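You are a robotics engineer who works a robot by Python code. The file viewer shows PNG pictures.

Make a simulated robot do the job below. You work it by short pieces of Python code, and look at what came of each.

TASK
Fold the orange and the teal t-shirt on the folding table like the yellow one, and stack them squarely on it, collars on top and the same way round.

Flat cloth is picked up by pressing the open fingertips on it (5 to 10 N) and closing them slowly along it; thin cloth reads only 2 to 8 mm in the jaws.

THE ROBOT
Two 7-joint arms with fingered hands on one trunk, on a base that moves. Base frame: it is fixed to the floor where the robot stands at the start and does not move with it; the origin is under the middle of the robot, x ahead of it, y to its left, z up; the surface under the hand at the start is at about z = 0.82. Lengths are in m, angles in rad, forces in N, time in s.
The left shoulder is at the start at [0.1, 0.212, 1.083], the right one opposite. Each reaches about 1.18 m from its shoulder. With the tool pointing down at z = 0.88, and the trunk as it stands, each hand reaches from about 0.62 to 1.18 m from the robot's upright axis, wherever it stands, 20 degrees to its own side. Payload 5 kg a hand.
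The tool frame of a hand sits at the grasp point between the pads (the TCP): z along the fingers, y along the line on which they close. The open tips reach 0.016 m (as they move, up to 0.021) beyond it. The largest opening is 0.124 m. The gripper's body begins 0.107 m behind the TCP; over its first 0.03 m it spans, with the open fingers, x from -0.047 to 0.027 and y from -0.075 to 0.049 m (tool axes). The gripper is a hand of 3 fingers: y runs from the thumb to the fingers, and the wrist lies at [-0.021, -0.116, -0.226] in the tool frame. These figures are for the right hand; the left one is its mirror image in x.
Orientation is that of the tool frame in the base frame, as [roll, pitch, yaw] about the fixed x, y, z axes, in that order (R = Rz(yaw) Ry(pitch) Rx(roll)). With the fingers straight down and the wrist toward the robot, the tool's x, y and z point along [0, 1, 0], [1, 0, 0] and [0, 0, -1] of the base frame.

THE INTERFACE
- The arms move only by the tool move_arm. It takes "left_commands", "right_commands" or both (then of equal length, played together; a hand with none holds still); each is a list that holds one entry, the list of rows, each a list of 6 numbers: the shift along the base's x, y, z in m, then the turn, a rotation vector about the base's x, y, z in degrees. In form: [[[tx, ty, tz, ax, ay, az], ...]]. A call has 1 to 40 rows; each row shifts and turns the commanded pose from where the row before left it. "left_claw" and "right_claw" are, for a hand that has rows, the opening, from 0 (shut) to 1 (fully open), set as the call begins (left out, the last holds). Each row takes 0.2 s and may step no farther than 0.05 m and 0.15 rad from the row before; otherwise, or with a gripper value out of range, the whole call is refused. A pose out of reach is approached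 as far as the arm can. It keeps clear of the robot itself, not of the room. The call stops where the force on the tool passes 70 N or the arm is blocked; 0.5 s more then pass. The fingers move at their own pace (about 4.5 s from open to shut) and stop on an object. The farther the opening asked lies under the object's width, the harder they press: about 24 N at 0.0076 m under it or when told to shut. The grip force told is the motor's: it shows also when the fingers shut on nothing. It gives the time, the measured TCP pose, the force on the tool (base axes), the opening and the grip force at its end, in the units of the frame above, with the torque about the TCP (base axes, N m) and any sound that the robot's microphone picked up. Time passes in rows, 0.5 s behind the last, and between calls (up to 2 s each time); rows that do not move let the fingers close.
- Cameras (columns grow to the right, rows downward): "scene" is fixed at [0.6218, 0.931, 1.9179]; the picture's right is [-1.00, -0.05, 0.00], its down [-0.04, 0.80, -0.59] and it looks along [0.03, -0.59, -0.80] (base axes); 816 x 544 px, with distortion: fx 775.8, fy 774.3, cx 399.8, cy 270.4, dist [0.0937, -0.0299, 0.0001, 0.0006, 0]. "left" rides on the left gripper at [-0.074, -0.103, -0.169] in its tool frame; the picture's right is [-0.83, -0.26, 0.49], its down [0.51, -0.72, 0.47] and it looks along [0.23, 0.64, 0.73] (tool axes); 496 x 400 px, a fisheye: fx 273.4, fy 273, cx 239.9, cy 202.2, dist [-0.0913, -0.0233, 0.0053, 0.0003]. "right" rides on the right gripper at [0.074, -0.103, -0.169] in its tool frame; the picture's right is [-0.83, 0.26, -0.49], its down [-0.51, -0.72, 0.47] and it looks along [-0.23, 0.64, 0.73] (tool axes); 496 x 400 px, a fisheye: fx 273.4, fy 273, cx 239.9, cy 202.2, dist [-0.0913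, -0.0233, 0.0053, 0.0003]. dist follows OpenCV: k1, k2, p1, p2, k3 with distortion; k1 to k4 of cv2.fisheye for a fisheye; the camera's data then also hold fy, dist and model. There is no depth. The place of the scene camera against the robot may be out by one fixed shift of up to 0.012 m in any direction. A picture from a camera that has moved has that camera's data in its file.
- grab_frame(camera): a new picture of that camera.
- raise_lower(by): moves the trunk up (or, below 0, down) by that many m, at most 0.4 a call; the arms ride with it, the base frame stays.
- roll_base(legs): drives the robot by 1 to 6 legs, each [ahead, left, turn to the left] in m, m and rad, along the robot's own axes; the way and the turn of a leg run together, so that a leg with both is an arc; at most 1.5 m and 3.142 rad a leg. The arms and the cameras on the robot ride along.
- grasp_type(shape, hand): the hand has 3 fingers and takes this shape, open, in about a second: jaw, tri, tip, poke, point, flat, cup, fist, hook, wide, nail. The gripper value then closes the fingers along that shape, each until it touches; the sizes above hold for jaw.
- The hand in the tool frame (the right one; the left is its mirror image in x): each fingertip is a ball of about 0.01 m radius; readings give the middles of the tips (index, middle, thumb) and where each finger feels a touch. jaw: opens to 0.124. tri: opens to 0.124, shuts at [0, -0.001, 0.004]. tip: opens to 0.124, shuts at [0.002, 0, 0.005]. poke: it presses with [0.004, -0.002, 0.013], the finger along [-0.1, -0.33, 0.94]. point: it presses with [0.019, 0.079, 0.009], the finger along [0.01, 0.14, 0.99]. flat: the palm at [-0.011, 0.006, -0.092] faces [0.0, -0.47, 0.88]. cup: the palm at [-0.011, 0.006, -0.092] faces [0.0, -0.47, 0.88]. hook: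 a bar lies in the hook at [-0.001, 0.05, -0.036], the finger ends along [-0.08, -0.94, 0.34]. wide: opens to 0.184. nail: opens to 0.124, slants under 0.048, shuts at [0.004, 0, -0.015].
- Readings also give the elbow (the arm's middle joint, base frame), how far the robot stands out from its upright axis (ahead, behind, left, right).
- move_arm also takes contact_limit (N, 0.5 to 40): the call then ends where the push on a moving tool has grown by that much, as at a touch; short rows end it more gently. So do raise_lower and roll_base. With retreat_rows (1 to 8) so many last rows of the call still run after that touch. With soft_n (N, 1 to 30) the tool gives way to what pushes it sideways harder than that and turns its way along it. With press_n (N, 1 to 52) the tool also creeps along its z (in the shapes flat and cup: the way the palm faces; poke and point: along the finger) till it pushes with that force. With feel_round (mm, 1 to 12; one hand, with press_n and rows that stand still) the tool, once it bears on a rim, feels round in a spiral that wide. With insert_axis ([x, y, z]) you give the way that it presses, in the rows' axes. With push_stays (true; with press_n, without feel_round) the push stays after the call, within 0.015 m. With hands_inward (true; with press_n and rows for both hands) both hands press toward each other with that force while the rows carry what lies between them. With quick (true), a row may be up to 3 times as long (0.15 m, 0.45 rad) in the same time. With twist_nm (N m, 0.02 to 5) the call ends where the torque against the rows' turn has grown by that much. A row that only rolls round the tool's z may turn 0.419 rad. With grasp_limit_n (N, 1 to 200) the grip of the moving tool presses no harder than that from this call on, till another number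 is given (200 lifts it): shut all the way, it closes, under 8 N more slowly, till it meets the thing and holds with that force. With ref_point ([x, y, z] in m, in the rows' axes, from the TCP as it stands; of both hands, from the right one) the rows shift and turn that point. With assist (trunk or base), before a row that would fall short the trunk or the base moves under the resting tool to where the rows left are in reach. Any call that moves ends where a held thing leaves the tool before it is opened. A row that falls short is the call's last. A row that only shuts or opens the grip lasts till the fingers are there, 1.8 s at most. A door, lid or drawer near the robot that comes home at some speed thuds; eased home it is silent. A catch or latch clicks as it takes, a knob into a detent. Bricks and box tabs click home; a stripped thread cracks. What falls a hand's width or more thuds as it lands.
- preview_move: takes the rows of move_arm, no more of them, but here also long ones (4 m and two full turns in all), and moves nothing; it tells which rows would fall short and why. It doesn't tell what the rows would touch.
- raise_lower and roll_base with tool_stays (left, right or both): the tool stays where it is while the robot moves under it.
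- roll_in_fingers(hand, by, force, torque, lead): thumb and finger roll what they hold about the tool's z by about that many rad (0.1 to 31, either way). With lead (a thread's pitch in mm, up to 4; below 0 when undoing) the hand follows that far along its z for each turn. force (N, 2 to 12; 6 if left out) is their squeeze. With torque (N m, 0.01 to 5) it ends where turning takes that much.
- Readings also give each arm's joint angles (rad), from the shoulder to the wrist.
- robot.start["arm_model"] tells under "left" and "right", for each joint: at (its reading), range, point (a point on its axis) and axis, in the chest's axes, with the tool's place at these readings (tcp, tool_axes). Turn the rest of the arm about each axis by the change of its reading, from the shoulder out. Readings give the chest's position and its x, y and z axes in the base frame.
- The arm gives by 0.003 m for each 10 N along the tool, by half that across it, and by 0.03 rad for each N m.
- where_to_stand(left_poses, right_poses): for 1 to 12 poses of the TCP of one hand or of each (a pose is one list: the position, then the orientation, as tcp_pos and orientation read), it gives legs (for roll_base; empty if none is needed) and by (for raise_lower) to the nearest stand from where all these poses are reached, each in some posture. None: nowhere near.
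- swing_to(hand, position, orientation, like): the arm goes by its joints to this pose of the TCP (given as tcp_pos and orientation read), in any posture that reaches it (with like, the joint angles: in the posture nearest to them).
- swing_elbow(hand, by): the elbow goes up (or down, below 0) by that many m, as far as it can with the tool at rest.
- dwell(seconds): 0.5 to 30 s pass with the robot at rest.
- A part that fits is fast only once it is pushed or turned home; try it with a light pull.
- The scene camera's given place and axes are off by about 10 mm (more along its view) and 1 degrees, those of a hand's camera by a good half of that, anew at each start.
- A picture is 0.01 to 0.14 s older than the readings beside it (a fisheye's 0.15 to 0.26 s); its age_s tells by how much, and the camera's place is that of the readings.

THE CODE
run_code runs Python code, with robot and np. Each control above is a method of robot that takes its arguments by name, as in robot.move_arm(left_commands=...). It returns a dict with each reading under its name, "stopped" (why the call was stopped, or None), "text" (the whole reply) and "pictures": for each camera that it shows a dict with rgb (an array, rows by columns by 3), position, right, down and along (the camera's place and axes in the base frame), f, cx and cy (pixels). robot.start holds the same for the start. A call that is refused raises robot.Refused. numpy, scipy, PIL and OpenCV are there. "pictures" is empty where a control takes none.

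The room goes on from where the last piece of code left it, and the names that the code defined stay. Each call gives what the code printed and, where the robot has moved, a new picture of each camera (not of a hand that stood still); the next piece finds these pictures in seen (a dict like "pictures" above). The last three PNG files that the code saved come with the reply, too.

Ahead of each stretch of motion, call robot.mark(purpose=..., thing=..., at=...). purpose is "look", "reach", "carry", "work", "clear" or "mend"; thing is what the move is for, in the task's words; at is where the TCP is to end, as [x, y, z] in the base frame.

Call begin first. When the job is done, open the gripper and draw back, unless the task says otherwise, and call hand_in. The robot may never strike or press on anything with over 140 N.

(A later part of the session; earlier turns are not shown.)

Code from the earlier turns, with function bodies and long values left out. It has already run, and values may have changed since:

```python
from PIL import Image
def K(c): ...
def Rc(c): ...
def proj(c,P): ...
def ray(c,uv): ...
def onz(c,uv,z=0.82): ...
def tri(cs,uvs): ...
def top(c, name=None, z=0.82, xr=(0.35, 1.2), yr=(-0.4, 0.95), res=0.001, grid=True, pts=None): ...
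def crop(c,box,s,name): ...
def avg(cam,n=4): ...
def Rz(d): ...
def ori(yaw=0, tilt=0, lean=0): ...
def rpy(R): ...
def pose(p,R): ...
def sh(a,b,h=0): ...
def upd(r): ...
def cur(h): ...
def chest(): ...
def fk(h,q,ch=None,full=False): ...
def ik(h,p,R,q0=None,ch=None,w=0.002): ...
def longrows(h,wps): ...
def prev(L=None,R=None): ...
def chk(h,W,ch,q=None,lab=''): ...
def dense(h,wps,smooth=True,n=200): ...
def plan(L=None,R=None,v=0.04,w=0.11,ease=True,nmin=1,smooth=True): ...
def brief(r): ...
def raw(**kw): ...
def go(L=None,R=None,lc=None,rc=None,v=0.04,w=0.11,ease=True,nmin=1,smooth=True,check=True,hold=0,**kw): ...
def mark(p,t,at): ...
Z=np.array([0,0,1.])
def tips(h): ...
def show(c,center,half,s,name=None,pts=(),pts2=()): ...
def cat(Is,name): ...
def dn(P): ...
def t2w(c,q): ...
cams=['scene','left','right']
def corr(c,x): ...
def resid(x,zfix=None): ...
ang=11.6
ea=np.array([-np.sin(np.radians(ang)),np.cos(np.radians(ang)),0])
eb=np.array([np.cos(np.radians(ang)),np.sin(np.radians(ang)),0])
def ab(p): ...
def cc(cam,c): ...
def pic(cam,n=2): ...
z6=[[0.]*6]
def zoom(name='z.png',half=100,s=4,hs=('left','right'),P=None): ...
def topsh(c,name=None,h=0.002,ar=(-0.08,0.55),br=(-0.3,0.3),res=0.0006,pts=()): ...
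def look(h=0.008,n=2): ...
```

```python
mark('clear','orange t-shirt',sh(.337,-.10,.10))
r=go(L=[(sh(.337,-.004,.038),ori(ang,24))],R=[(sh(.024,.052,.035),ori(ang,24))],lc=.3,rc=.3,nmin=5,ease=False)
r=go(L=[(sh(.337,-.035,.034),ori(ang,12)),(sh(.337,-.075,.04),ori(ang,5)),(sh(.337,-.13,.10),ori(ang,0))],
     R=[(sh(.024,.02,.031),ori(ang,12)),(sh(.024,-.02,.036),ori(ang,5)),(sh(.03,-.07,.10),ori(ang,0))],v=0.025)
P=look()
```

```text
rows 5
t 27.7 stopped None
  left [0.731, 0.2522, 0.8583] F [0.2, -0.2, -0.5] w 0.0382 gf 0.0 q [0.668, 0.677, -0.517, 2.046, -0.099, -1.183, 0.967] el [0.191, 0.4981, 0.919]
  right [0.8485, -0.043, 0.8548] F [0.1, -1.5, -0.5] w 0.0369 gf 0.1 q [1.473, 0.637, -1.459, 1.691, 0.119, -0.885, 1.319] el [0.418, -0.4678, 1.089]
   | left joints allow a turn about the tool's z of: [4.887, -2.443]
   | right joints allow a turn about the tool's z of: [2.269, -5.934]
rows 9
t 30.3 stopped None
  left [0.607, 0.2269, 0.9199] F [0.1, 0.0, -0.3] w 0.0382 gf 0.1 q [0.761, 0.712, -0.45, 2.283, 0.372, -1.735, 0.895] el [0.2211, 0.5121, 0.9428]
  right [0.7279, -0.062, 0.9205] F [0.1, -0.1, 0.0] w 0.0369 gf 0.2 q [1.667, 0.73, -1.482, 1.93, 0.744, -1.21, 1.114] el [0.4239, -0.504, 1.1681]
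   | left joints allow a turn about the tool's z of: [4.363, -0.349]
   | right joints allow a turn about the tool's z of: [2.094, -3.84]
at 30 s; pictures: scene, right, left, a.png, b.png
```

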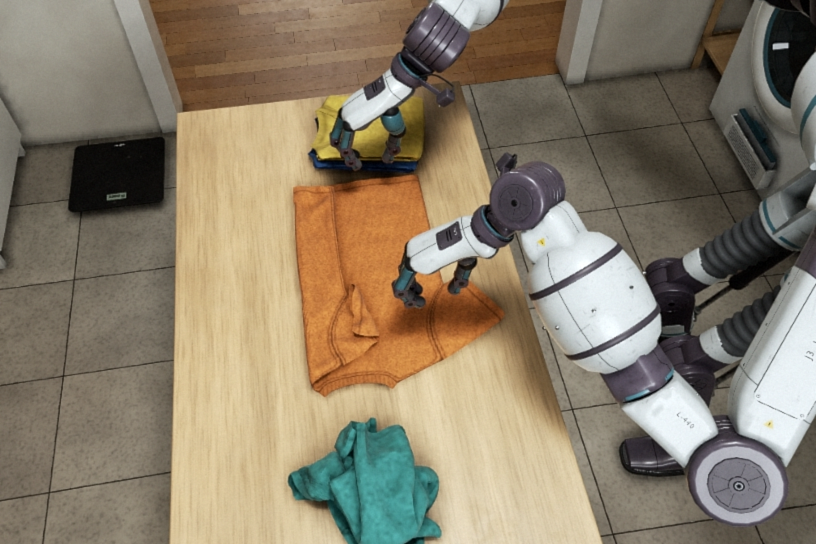

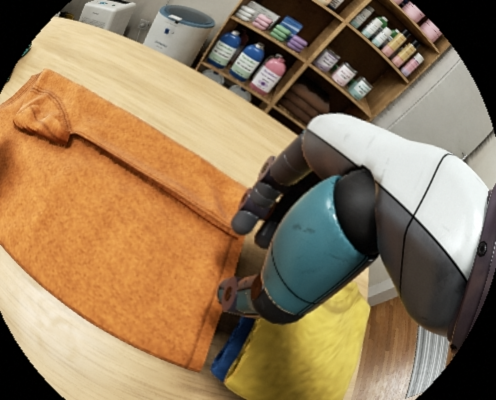

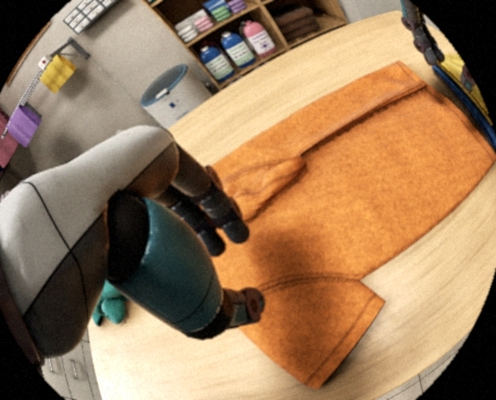

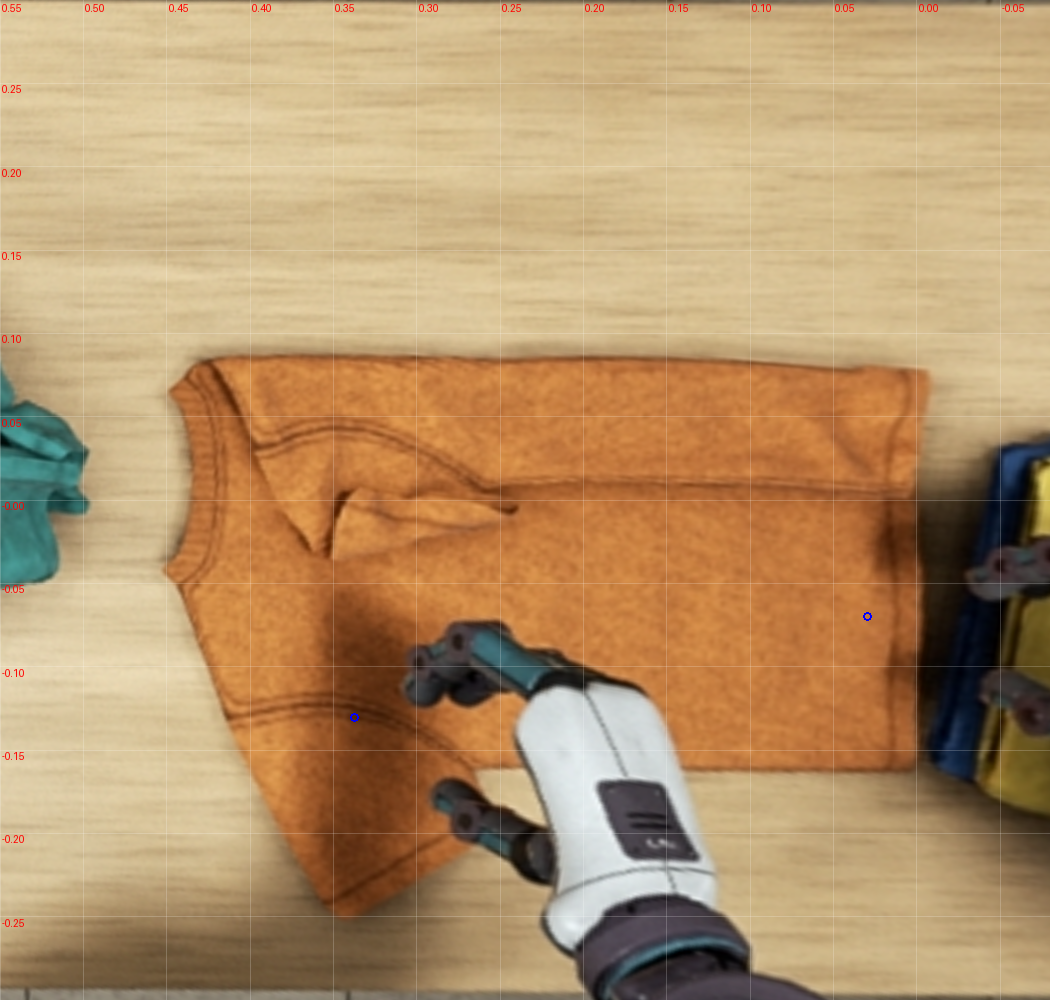

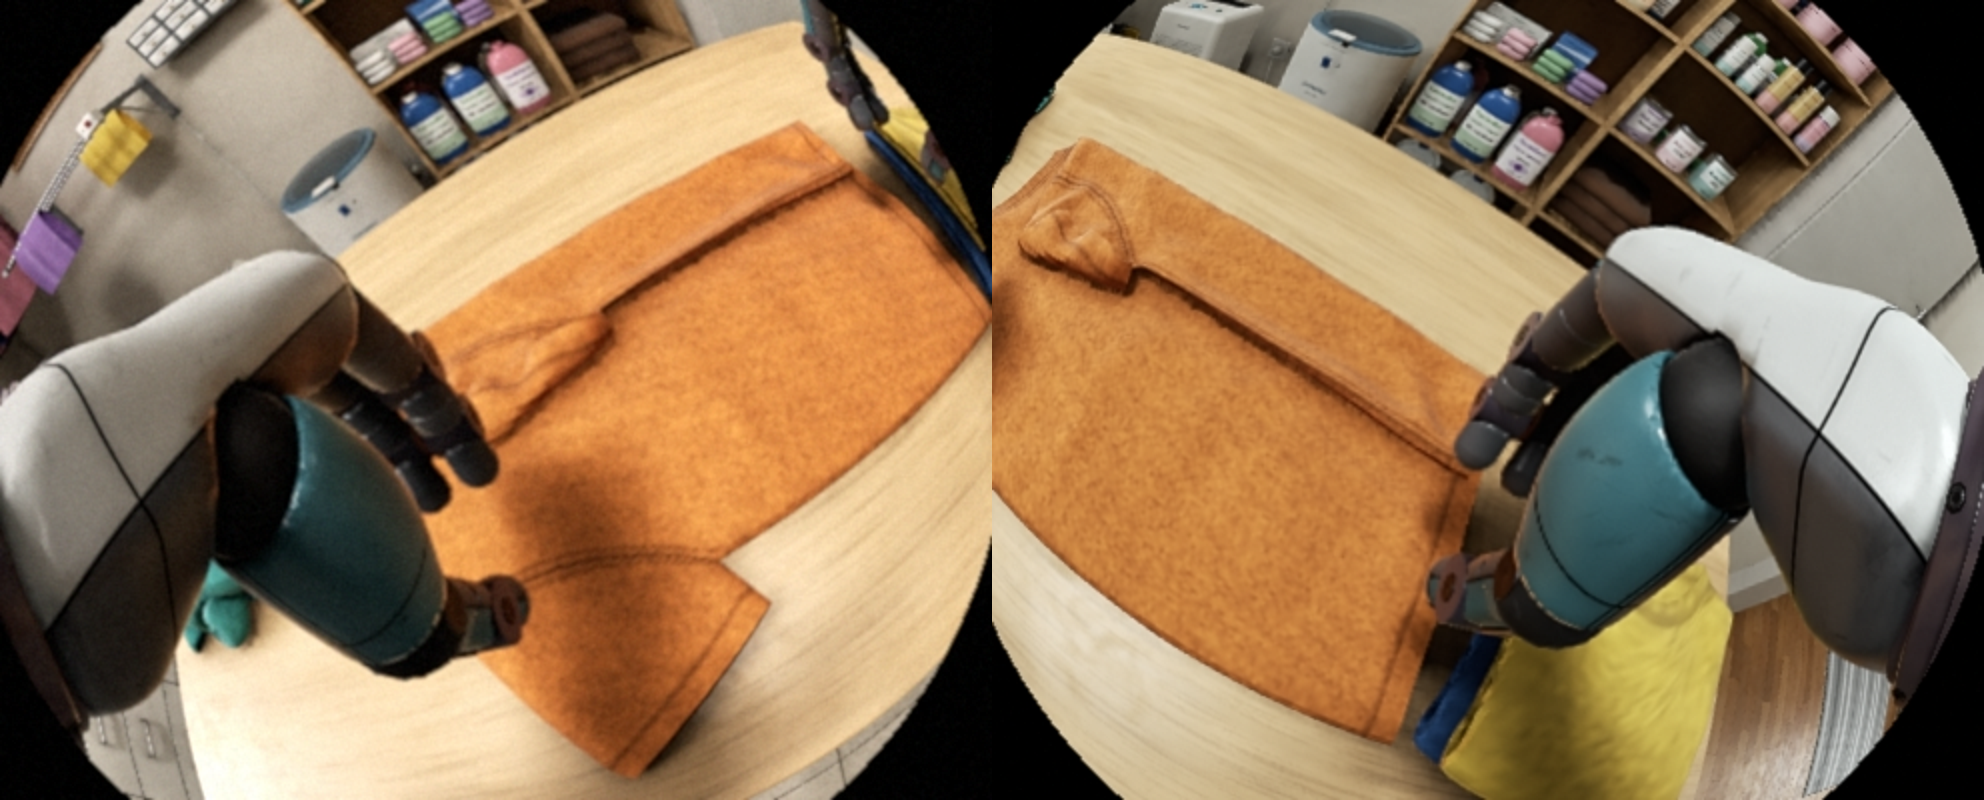

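```python
gL=sh(.337,-.226);gR=sh(.030,-.137)
mark('reach','orange t-shirt',gL+.016*Z)
r=go(L=[(gL+.05*Z+.015*eb,ori(ang,3)),(gL+.022*Z,ori(ang,3))],R=[(gR+.05*Z+.01*eb,ori(ang,3)),(gR+.021*Z,ori(ang,3))],lc=.28,rc=.29,v=0.03)
r=raw(left_commands=[z6*5],right_commands=[z6*5],press_n=6)
print(ab(cur('left')[0]),ab(cur('right')[0]))
P=zoom(half=80)
```

```text
rows 7
t 32.2 stopped None
  left [0.5141, 0.2077, 0.8419] F [0.1, 0.0, 0.1] w 0.0356 gf 0.0 q [0.48, 0.77, -0.515, 2.423, 0.136, -1.595, 1.023] el [0.118, 0.5319, 0.929]
  right [0.6625, -0.0753, 0.8405] F [0.2, 0.1, -0.5] w 0.0356 gf 0.0 q [1.518, 0.799, -1.538, 2.056, 0.489, -1.176, 1.244] el [0.3842, -0.5288, 1.1233]
   | left joints allow a turn about the tool's z of: [4.712, -0.524]
   | right joints allow a turn about the tool's z of: [1.92, -4.014]
t 33.7 stopped None
  left [0.5134, 0.2077, 0.8369] F [0.5, 0.2, 7.1] w 0.0346 gf 0.0 q [0.473, 0.768, -0.515, 2.414, 0.136, -1.585, 1.023] el [0.1161, 0.5312, 0.928]
  right [0.6622, -0.0752, 0.8363] F [0.0, -0.2, 5.6] w 0.0359 gf 0.0 q [1.511, 0.796, -1.538, 2.049, 0.489, -1.169, 1.243] el [0.3831, -0.5291, 1.1211]
   | left_mean force: [0.05, 0.05, 3.56]
   | left_touch: [-, -, [-0.0048, -0.0327, 0.0163]]
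   | right_mean force: [0.07, -0.26, 3.4]
   | right_touch: [-, -, [0.0052, -0.0327, 0.0163]]
   | left joints allow a turn about the tool's z of: [4.712, -1.571]
   | right joints allow a turn about the tool's z of: [1.92, -4.014]
[ 0.3371 -0.226   0.0169] [ 0.0301 -0.1372  0.0163]
at 34 s; pictures: scene, right, left, z.png
```

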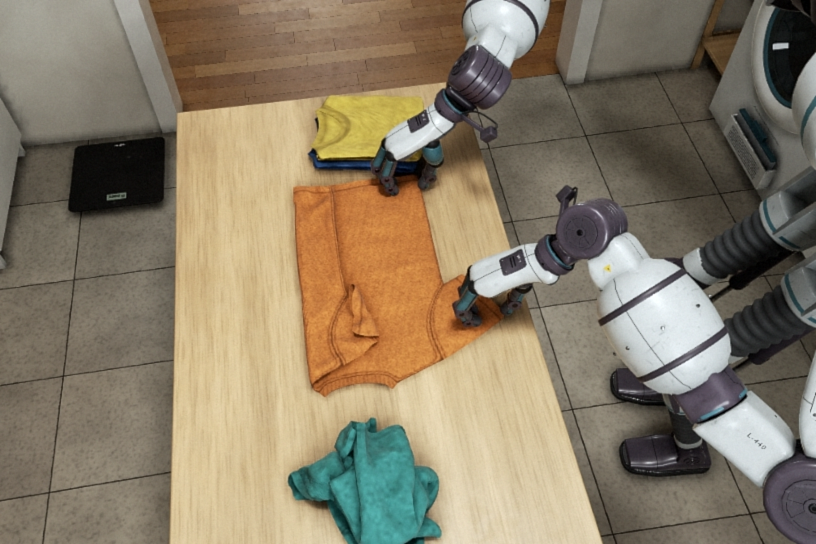

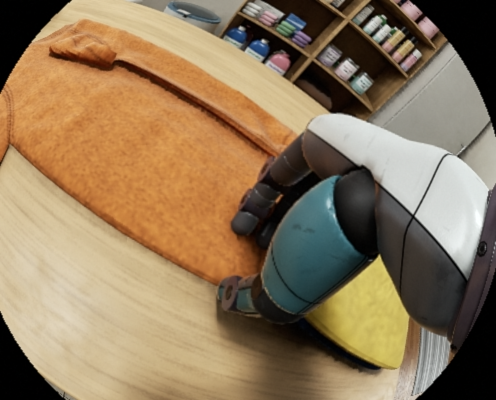

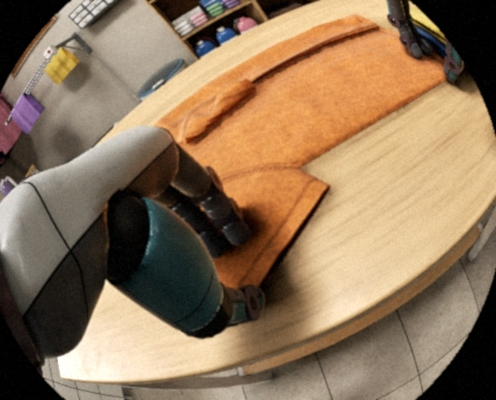

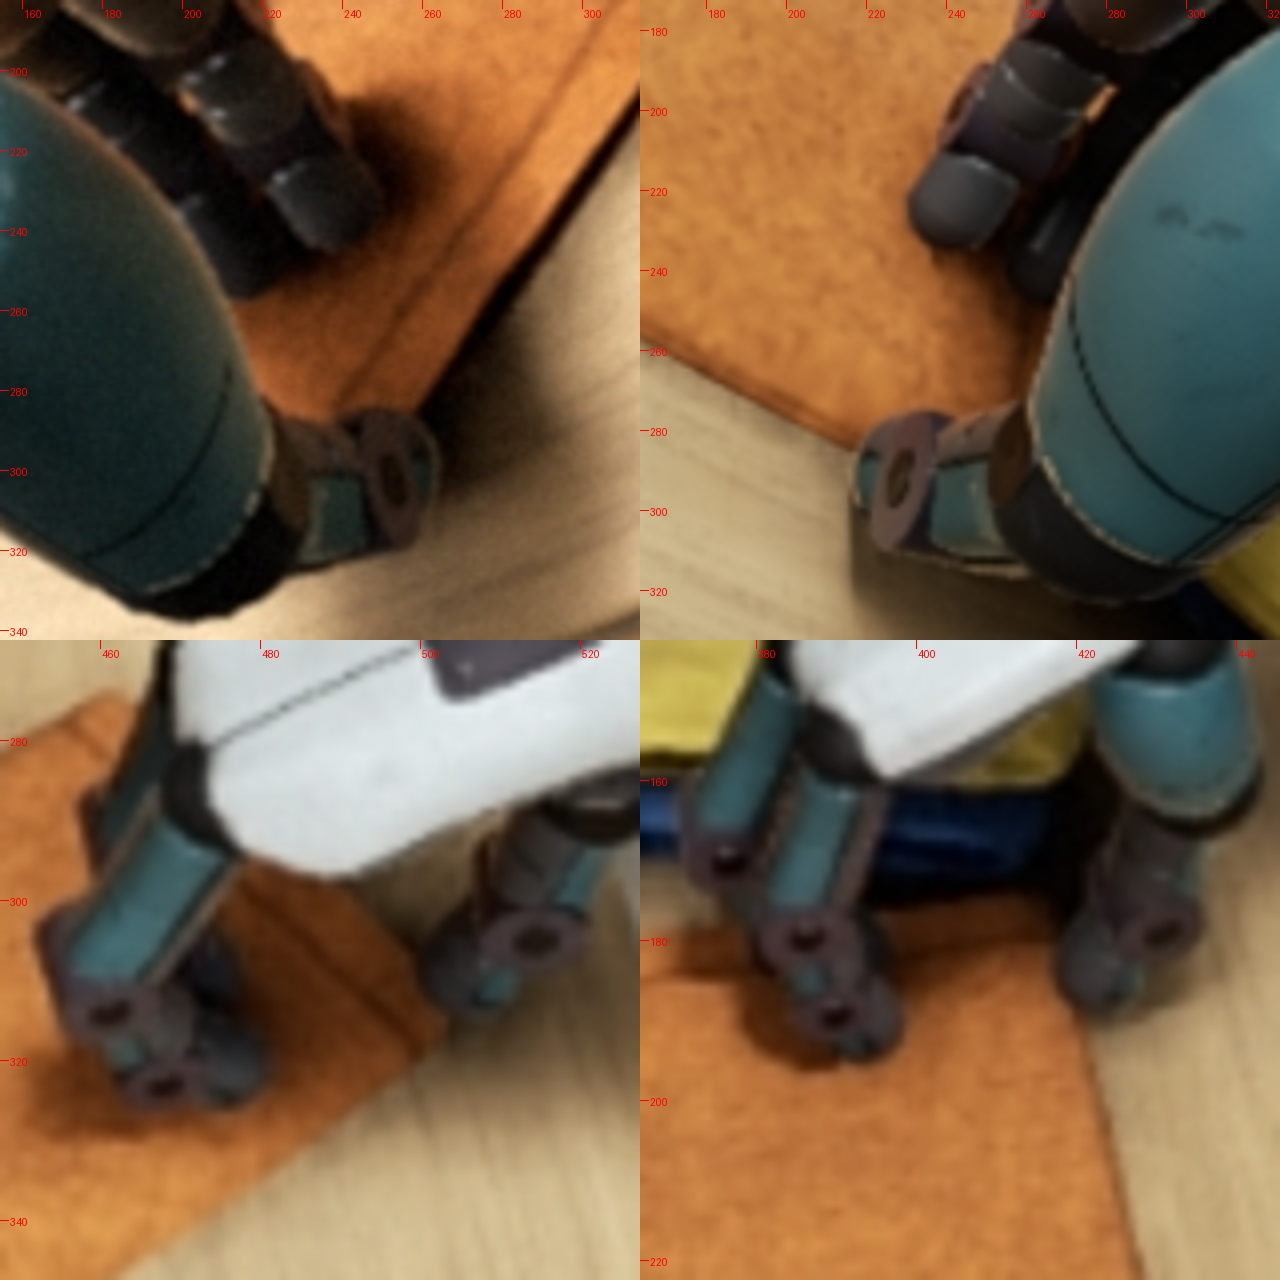

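```python
mark('work','orange t-shirt',sh(.339,-.09,.115))
row=list(0.012/6*eb)+[0,0,0]
rl=[list(0.012/6*eb)+list(0.75*ea)]*2+[row]*4+z6*2
r=raw(left_commands=[rl],right_commands=[rl],left_claw=0,right_claw=0,press_n=7)
r=go(L=[(sh(.337,-.195,.06),ori(ang,-2)),(sh(.338,-.155,.10),ori(ang,-6)),(sh(.339,-.095,.118),ori(ang,-12))],
     R=[(sh(.029,-.12,.03),ori(ang,-2)),(sh(.027,-.108,.045),ori(ang,-6)),(sh(.026,-.092,.052),ori(ang,-12))],v=0.025)
P=look()
```

```text
t 35.8 stopped None
  left [0.5256, 0.2095, 0.8366] F [0.3, -2.2, 5.4] w 0.0 gf 24.1 q [0.504, 0.756, -0.511, 2.384, 0.168, -1.595, 1.004] el [0.127, 0.5269, 0.9261]
  right [0.6739, -0.0721, 0.8356] F [-1.4, 1.2, 6.8] w 0.0 gf 23.9 q [1.52, 0.778, -1.529, 2.011, 0.529, -1.159, 1.215] el [0.39, -0.5221, 1.1212]
   | left_mean force: [-0.14, -0.56, 6.32]
   | left_touch: [-, -, [-0.0016, -0.0159, 0.0177]]
   | right_mean force: [-1.74, -0.01, 6.71]
   | right_touch: [-, -, [0.0026, -0.0172, 0.0175]]
   | left joints allow a turn about the tool's z of: [4.538, -0.524]
   | right joints allow a turn about the tool's z of: [1.92, -3.84]
rows 9
t 38.5 stopped None
  left [0.6416, 0.2367, 0.9348] F [-0.1, 0.1, -0.6] w 0.0 gf 24.1 q [0.918, 0.653, -0.424, 2.096, 0.579, -1.873, 0.815] el [0.28, 0.4899, 0.957]
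  right [0.7079, -0.0708, 0.8696] F [0.0, 0.9, 0.0] w 0.0 gf 24.0 q [1.649, 0.693, -1.501, 1.831, 0.92, -1.25, 1.007] el [0.432, -0.4899, 1.1561]
   | left joints allow a turn about the tool's z of: [4.014, -2.094]
   | right joints allow a turn about the tool's z of: [2.269, -3.665]
at 39 s; pictures: scene, right, left, a.png, b.png
```

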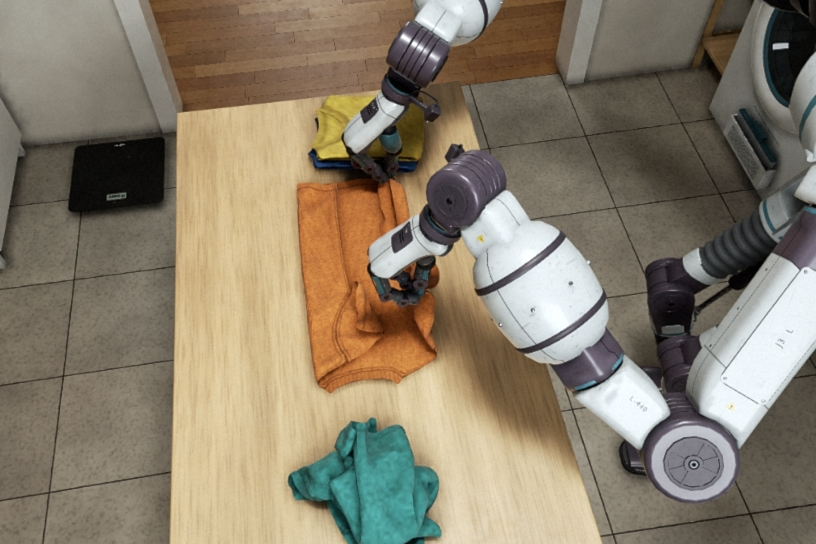

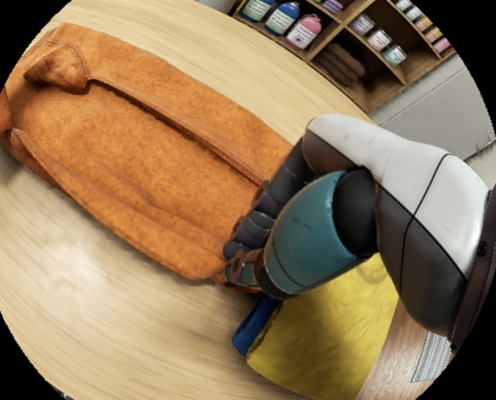

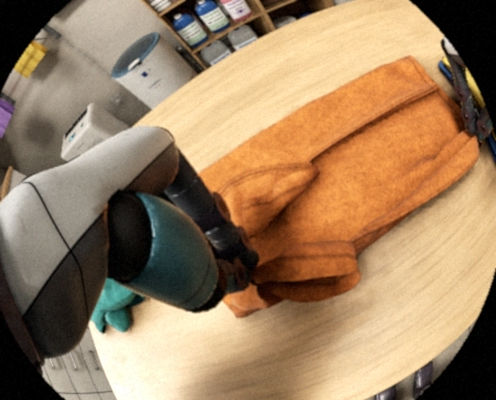

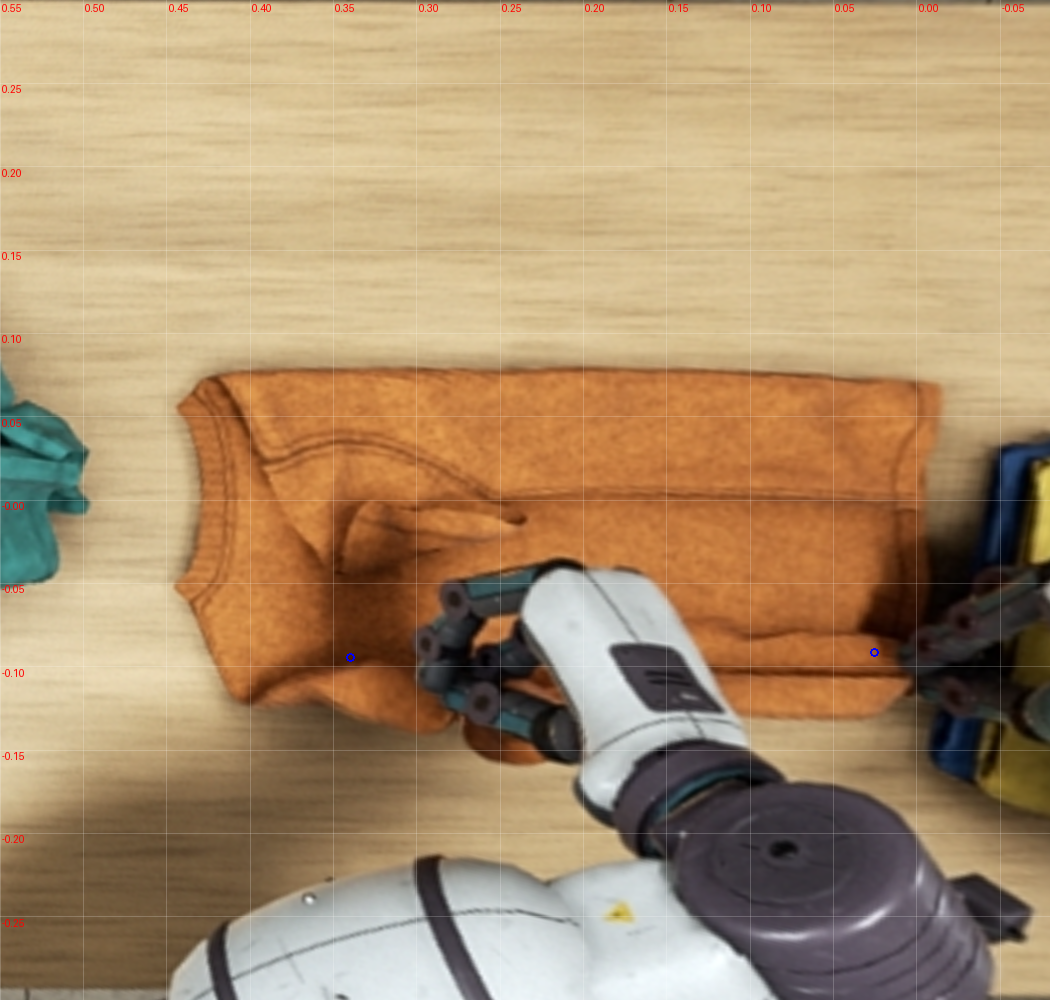

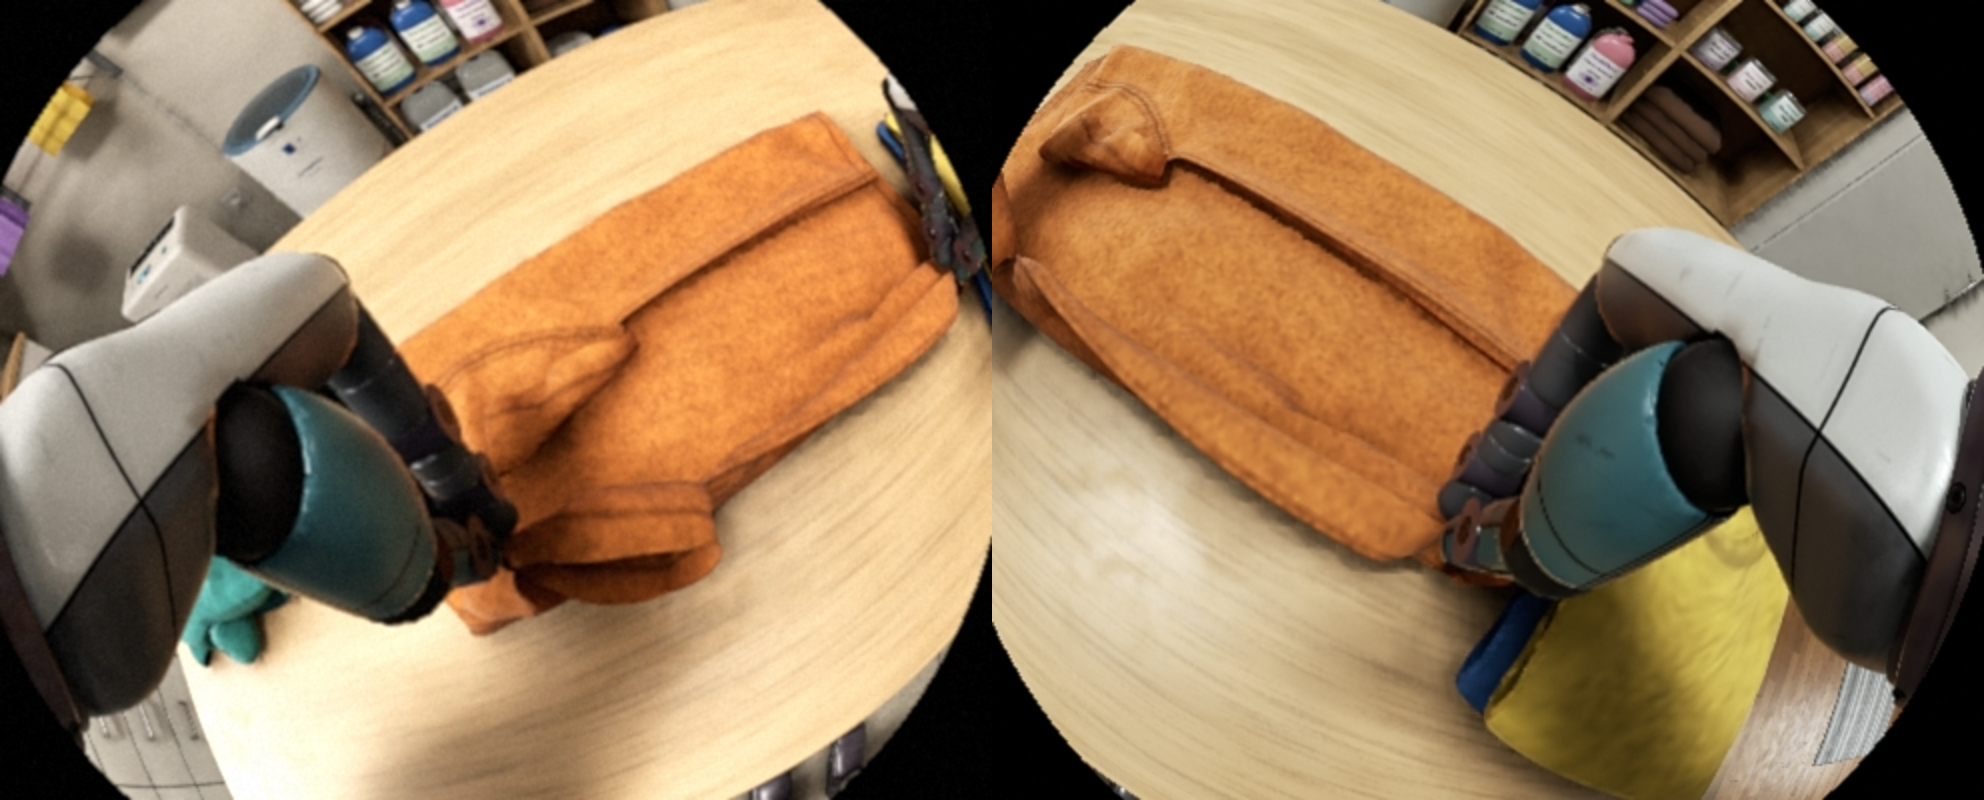

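```python
mark('work','orange t-shirt',sh(.338,.005,.042))
r=go(L=[(sh(.338,-.05,.108),ori(ang,-15)),(sh(.338,-.012,.078),ori(ang,-19)),(sh(.338,.005,.044),ori(ang,-22))],
     R=[(sh(.023,-.082,.05),ori(ang,-16)),(sh(.021,-.072,.044),ori(ang,-21)),(sh(.020,-.066,.034),ori(ang,-25))],v=0.02)
P=look()
```

```text
rows 9
t 41.2 stopped None
  left [0.7396, 0.2547, 0.8641] F [-0.2, 0.0, 0.1] w 0.0 gf 24.5 q [1.049, 0.55, -0.482, 1.66, 0.611, -1.772, 0.646] el [0.336, 0.4482, 0.9662]
  right [0.734, -0.0709, 0.8539] F [0.0, 1.5, 0.4] w 0.0 gf 23.3 q [1.667, 0.578, -1.487, 1.574, 1.159, -1.344, 0.819] el [0.4621, -0.443, 1.155]
   | left joints allow a turn about the tool's z of: [2.443, -2.618]
   | right joints allow a turn about the tool's z of: [2.443, -2.269]
at 42 s; pictures: scene, right, left, a.png, b.png
```

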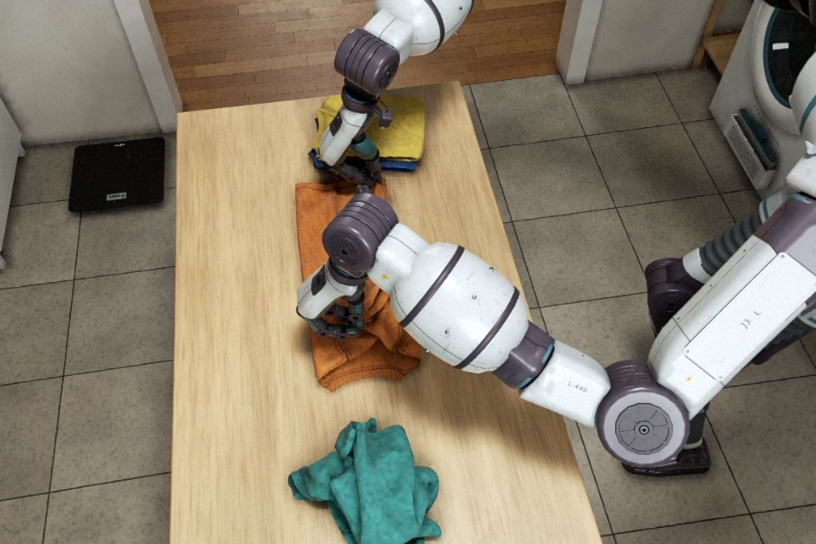

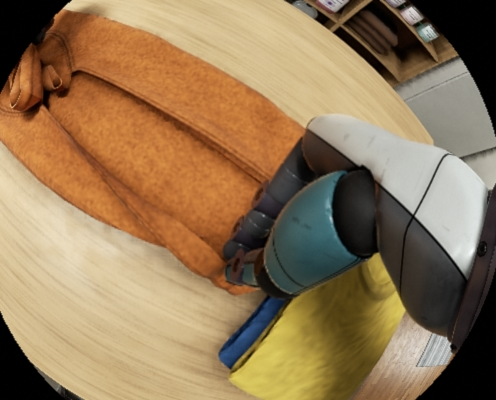

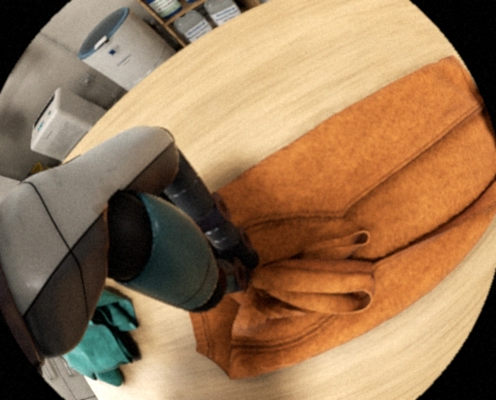

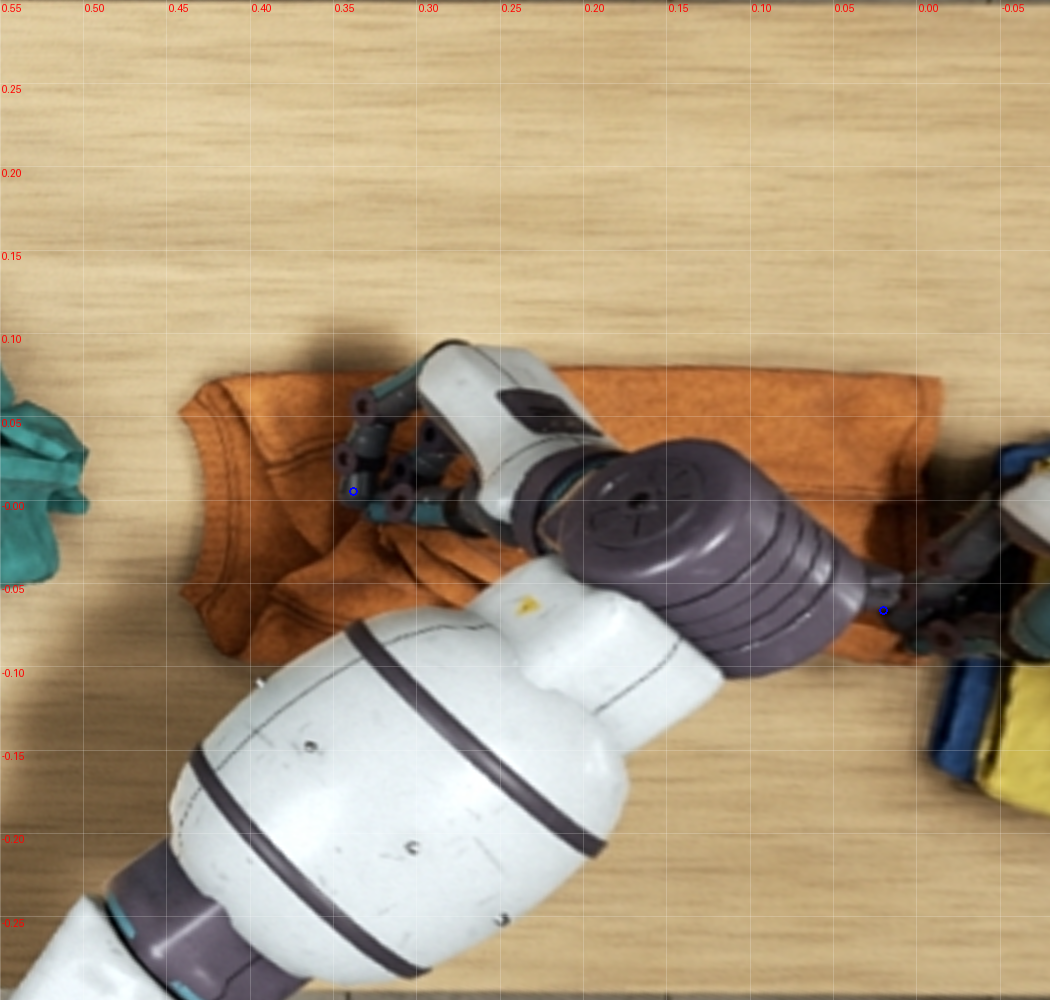

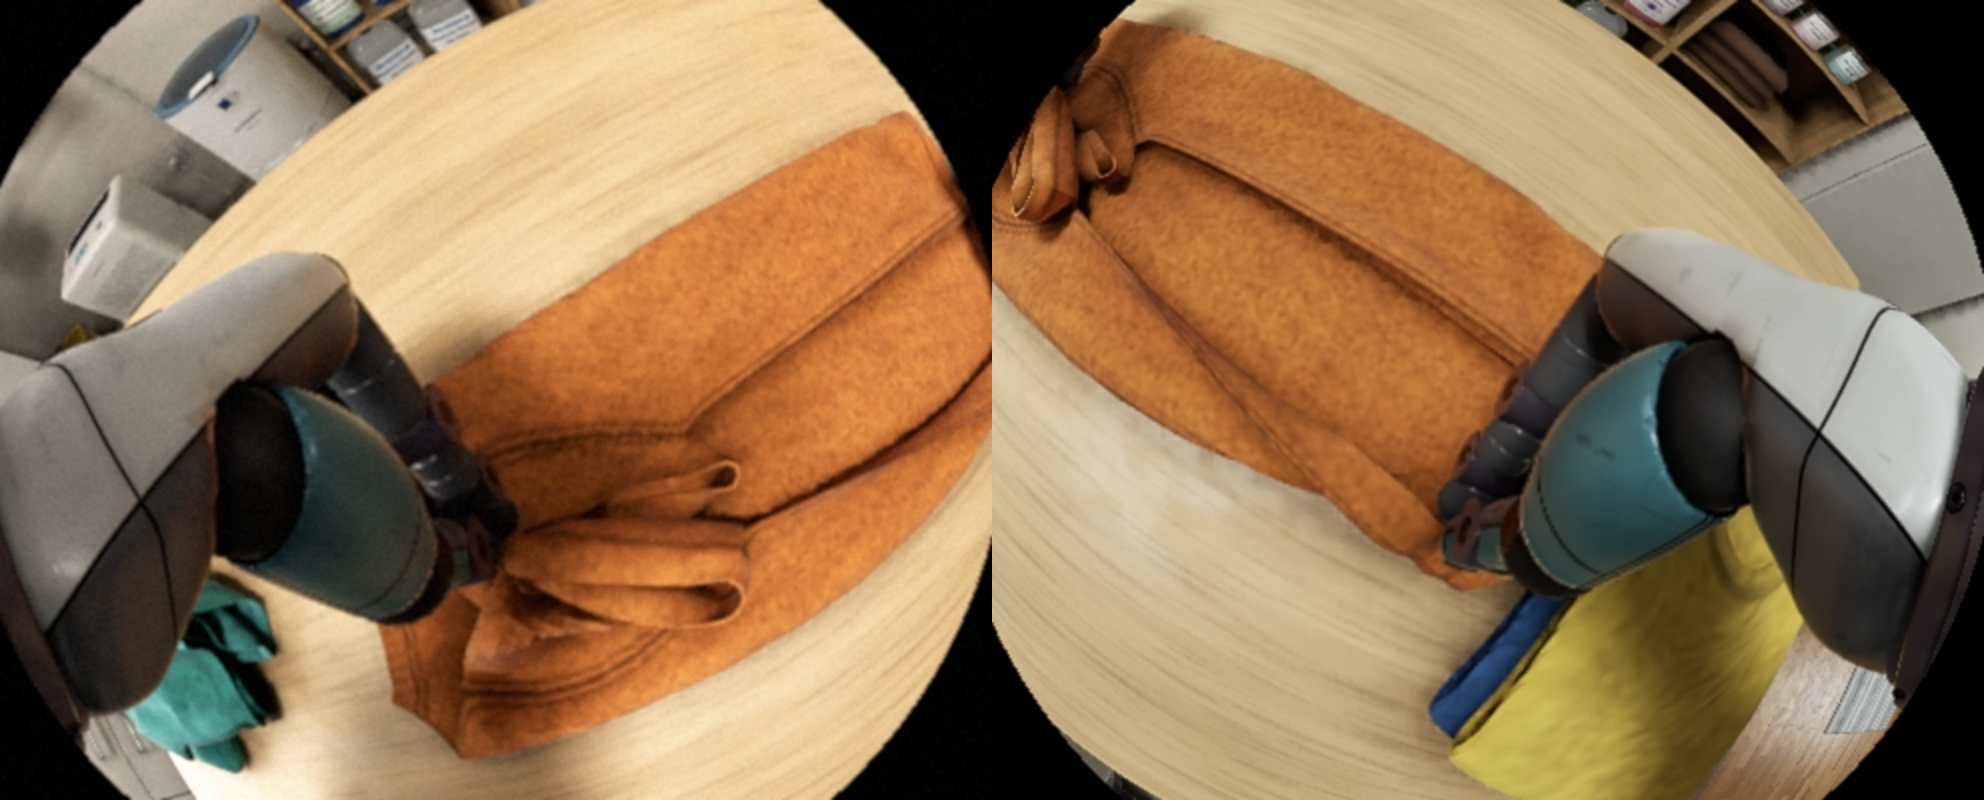

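```python
def hands_top(P,name='c.png',h=0.006,**kw):
    kw.setdefault('br',(-0.18,0.14))
    Is=[topsh(P[k],h=h,pts=[cur('left')[0],cur('right')[0]],**kw) for k in('left','right')]
    o=Image.new('RGB',(Is[0].width,2*Is[0].height));o.paste(Is[0],(0,0));o.paste(Is[1],(0,Is[0].height));o.save(name)
hands_top(P)
```

```text
at 42 s; pictures: c.png
```

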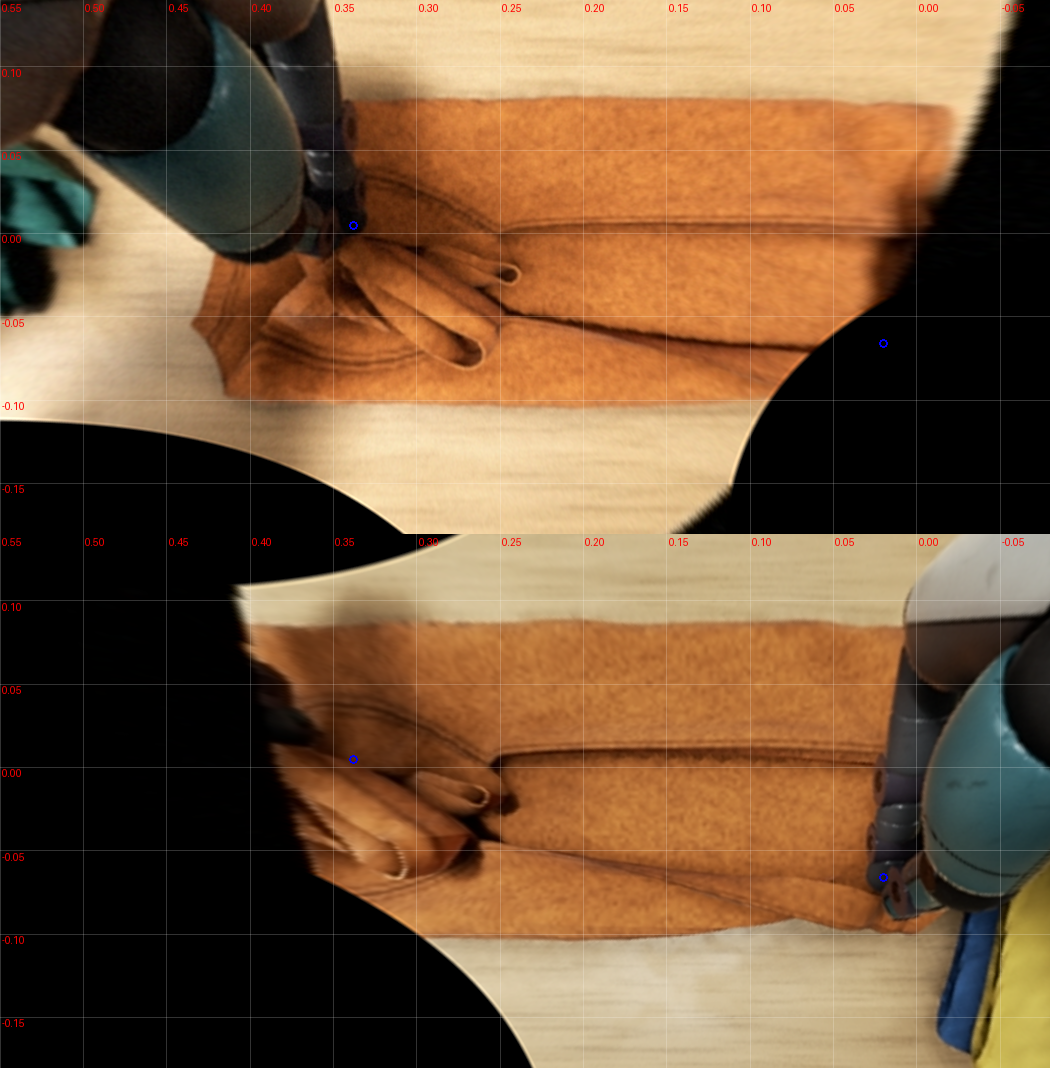

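```python
mark('work','orange t-shirt',sh(.338,.03,.04))
r=go(L=[(sh(.338,.030,.040),ori(ang,-25))],R=[(sh(.019,-.056,.033),ori(ang,-27))],v=0.01)
mark('clear','orange t-shirt',sh(.40,.12,.12))
r=go(L=[(sh(.338,.044,.041),ori(ang,-18))],R=[(sh(.019,-.042,.036),ori(ang,-18))],lc=.3,rc=.3,nmin=5,ease=False)
r=go(L=[(sh(.338,.075,.04),ori(ang,-8)),(sh(.34,.11,.048),ori(ang,-3)),(sh(.42,.12,.14),ori(ang-20,0))],
     R=[(sh(.019,-.01,.033),ori(ang,-8)),(sh(.019,.03,.038),ori(ang,-3)),(sh(.05,.03,.14),ori(ang+15,0))],v=0.03)
P=look();hands_top(P)
```

```text
rows 5
t 43.1 stopped None
  left [0.7646, 0.26, 0.8592] F [-0.1, -0.2, 0.1] w 0.0 gf 23.5 q [1.103, 0.518, -0.487, 1.538, 0.63, -1.766, 0.604] el [0.357, 0.434, 0.975]
  right [0.7442, -0.0693, 0.8527] F [-0.3, 1.6, 0.2] w 0.0 gf 24.0 q [1.67, 0.55, -1.482, 1.517, 1.187, -1.358, 0.784] el [0.468, -0.4311, 1.154]
   | left joints allow a turn about the tool's z of: [2.094, -2.269]
   | right joints allow a turn about the tool's z of: [2.269, -2.094]
rows 5
t 44.8 stopped None
  left [0.7775, 0.2635, 0.8621] F [0.3, -0.4, -0.1] w 0.0369 gf 0.0 q [1.084, 0.534, -0.494, 1.585, 0.565, -1.693, 0.616] el [0.3488, 0.441, 0.9719]
  right [0.7567, -0.0666, 0.8569] F [0.1, 1.0, 0.1] w 0.0372 gf 0.0 q [1.67, 0.588, -1.494, 1.597, 1.063, -1.265, 0.855] el [0.4598, -0.447, 1.1561]
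   | left joints allow a turn about the tool's z of: [2.269, -0.698]
   | right joints allow a turn about the tool's z of: [2.618, -2.443]
rows 10
t 47.3 stopped None
  left [0.8354, 0.3584, 0.9589] F [0.4, -0.1, -0.5] w 0.0369 gf 0.1 q [1.121, 0.716, -0.414, 1.593, 0.778, -1.363, 0.199] el [0.329, 0.514, 1.0222]
  right [0.823, -0.0222, 0.9588] F [0.2, -0.3, 0.2] w 0.0369 gf 0.1 q [1.749, 0.597, -1.449, 1.627, 1.005, -1.035, 0.658] el [0.4671, -0.4512, 1.1901]
   | left joints allow a turn about the tool's z of: [2.967, -1.396]
   | right joints allow a turn about the tool's z of: [2.618, -3.142]
at 47 s; pictures: scene, right, left, a.png, b.png, c.png
```

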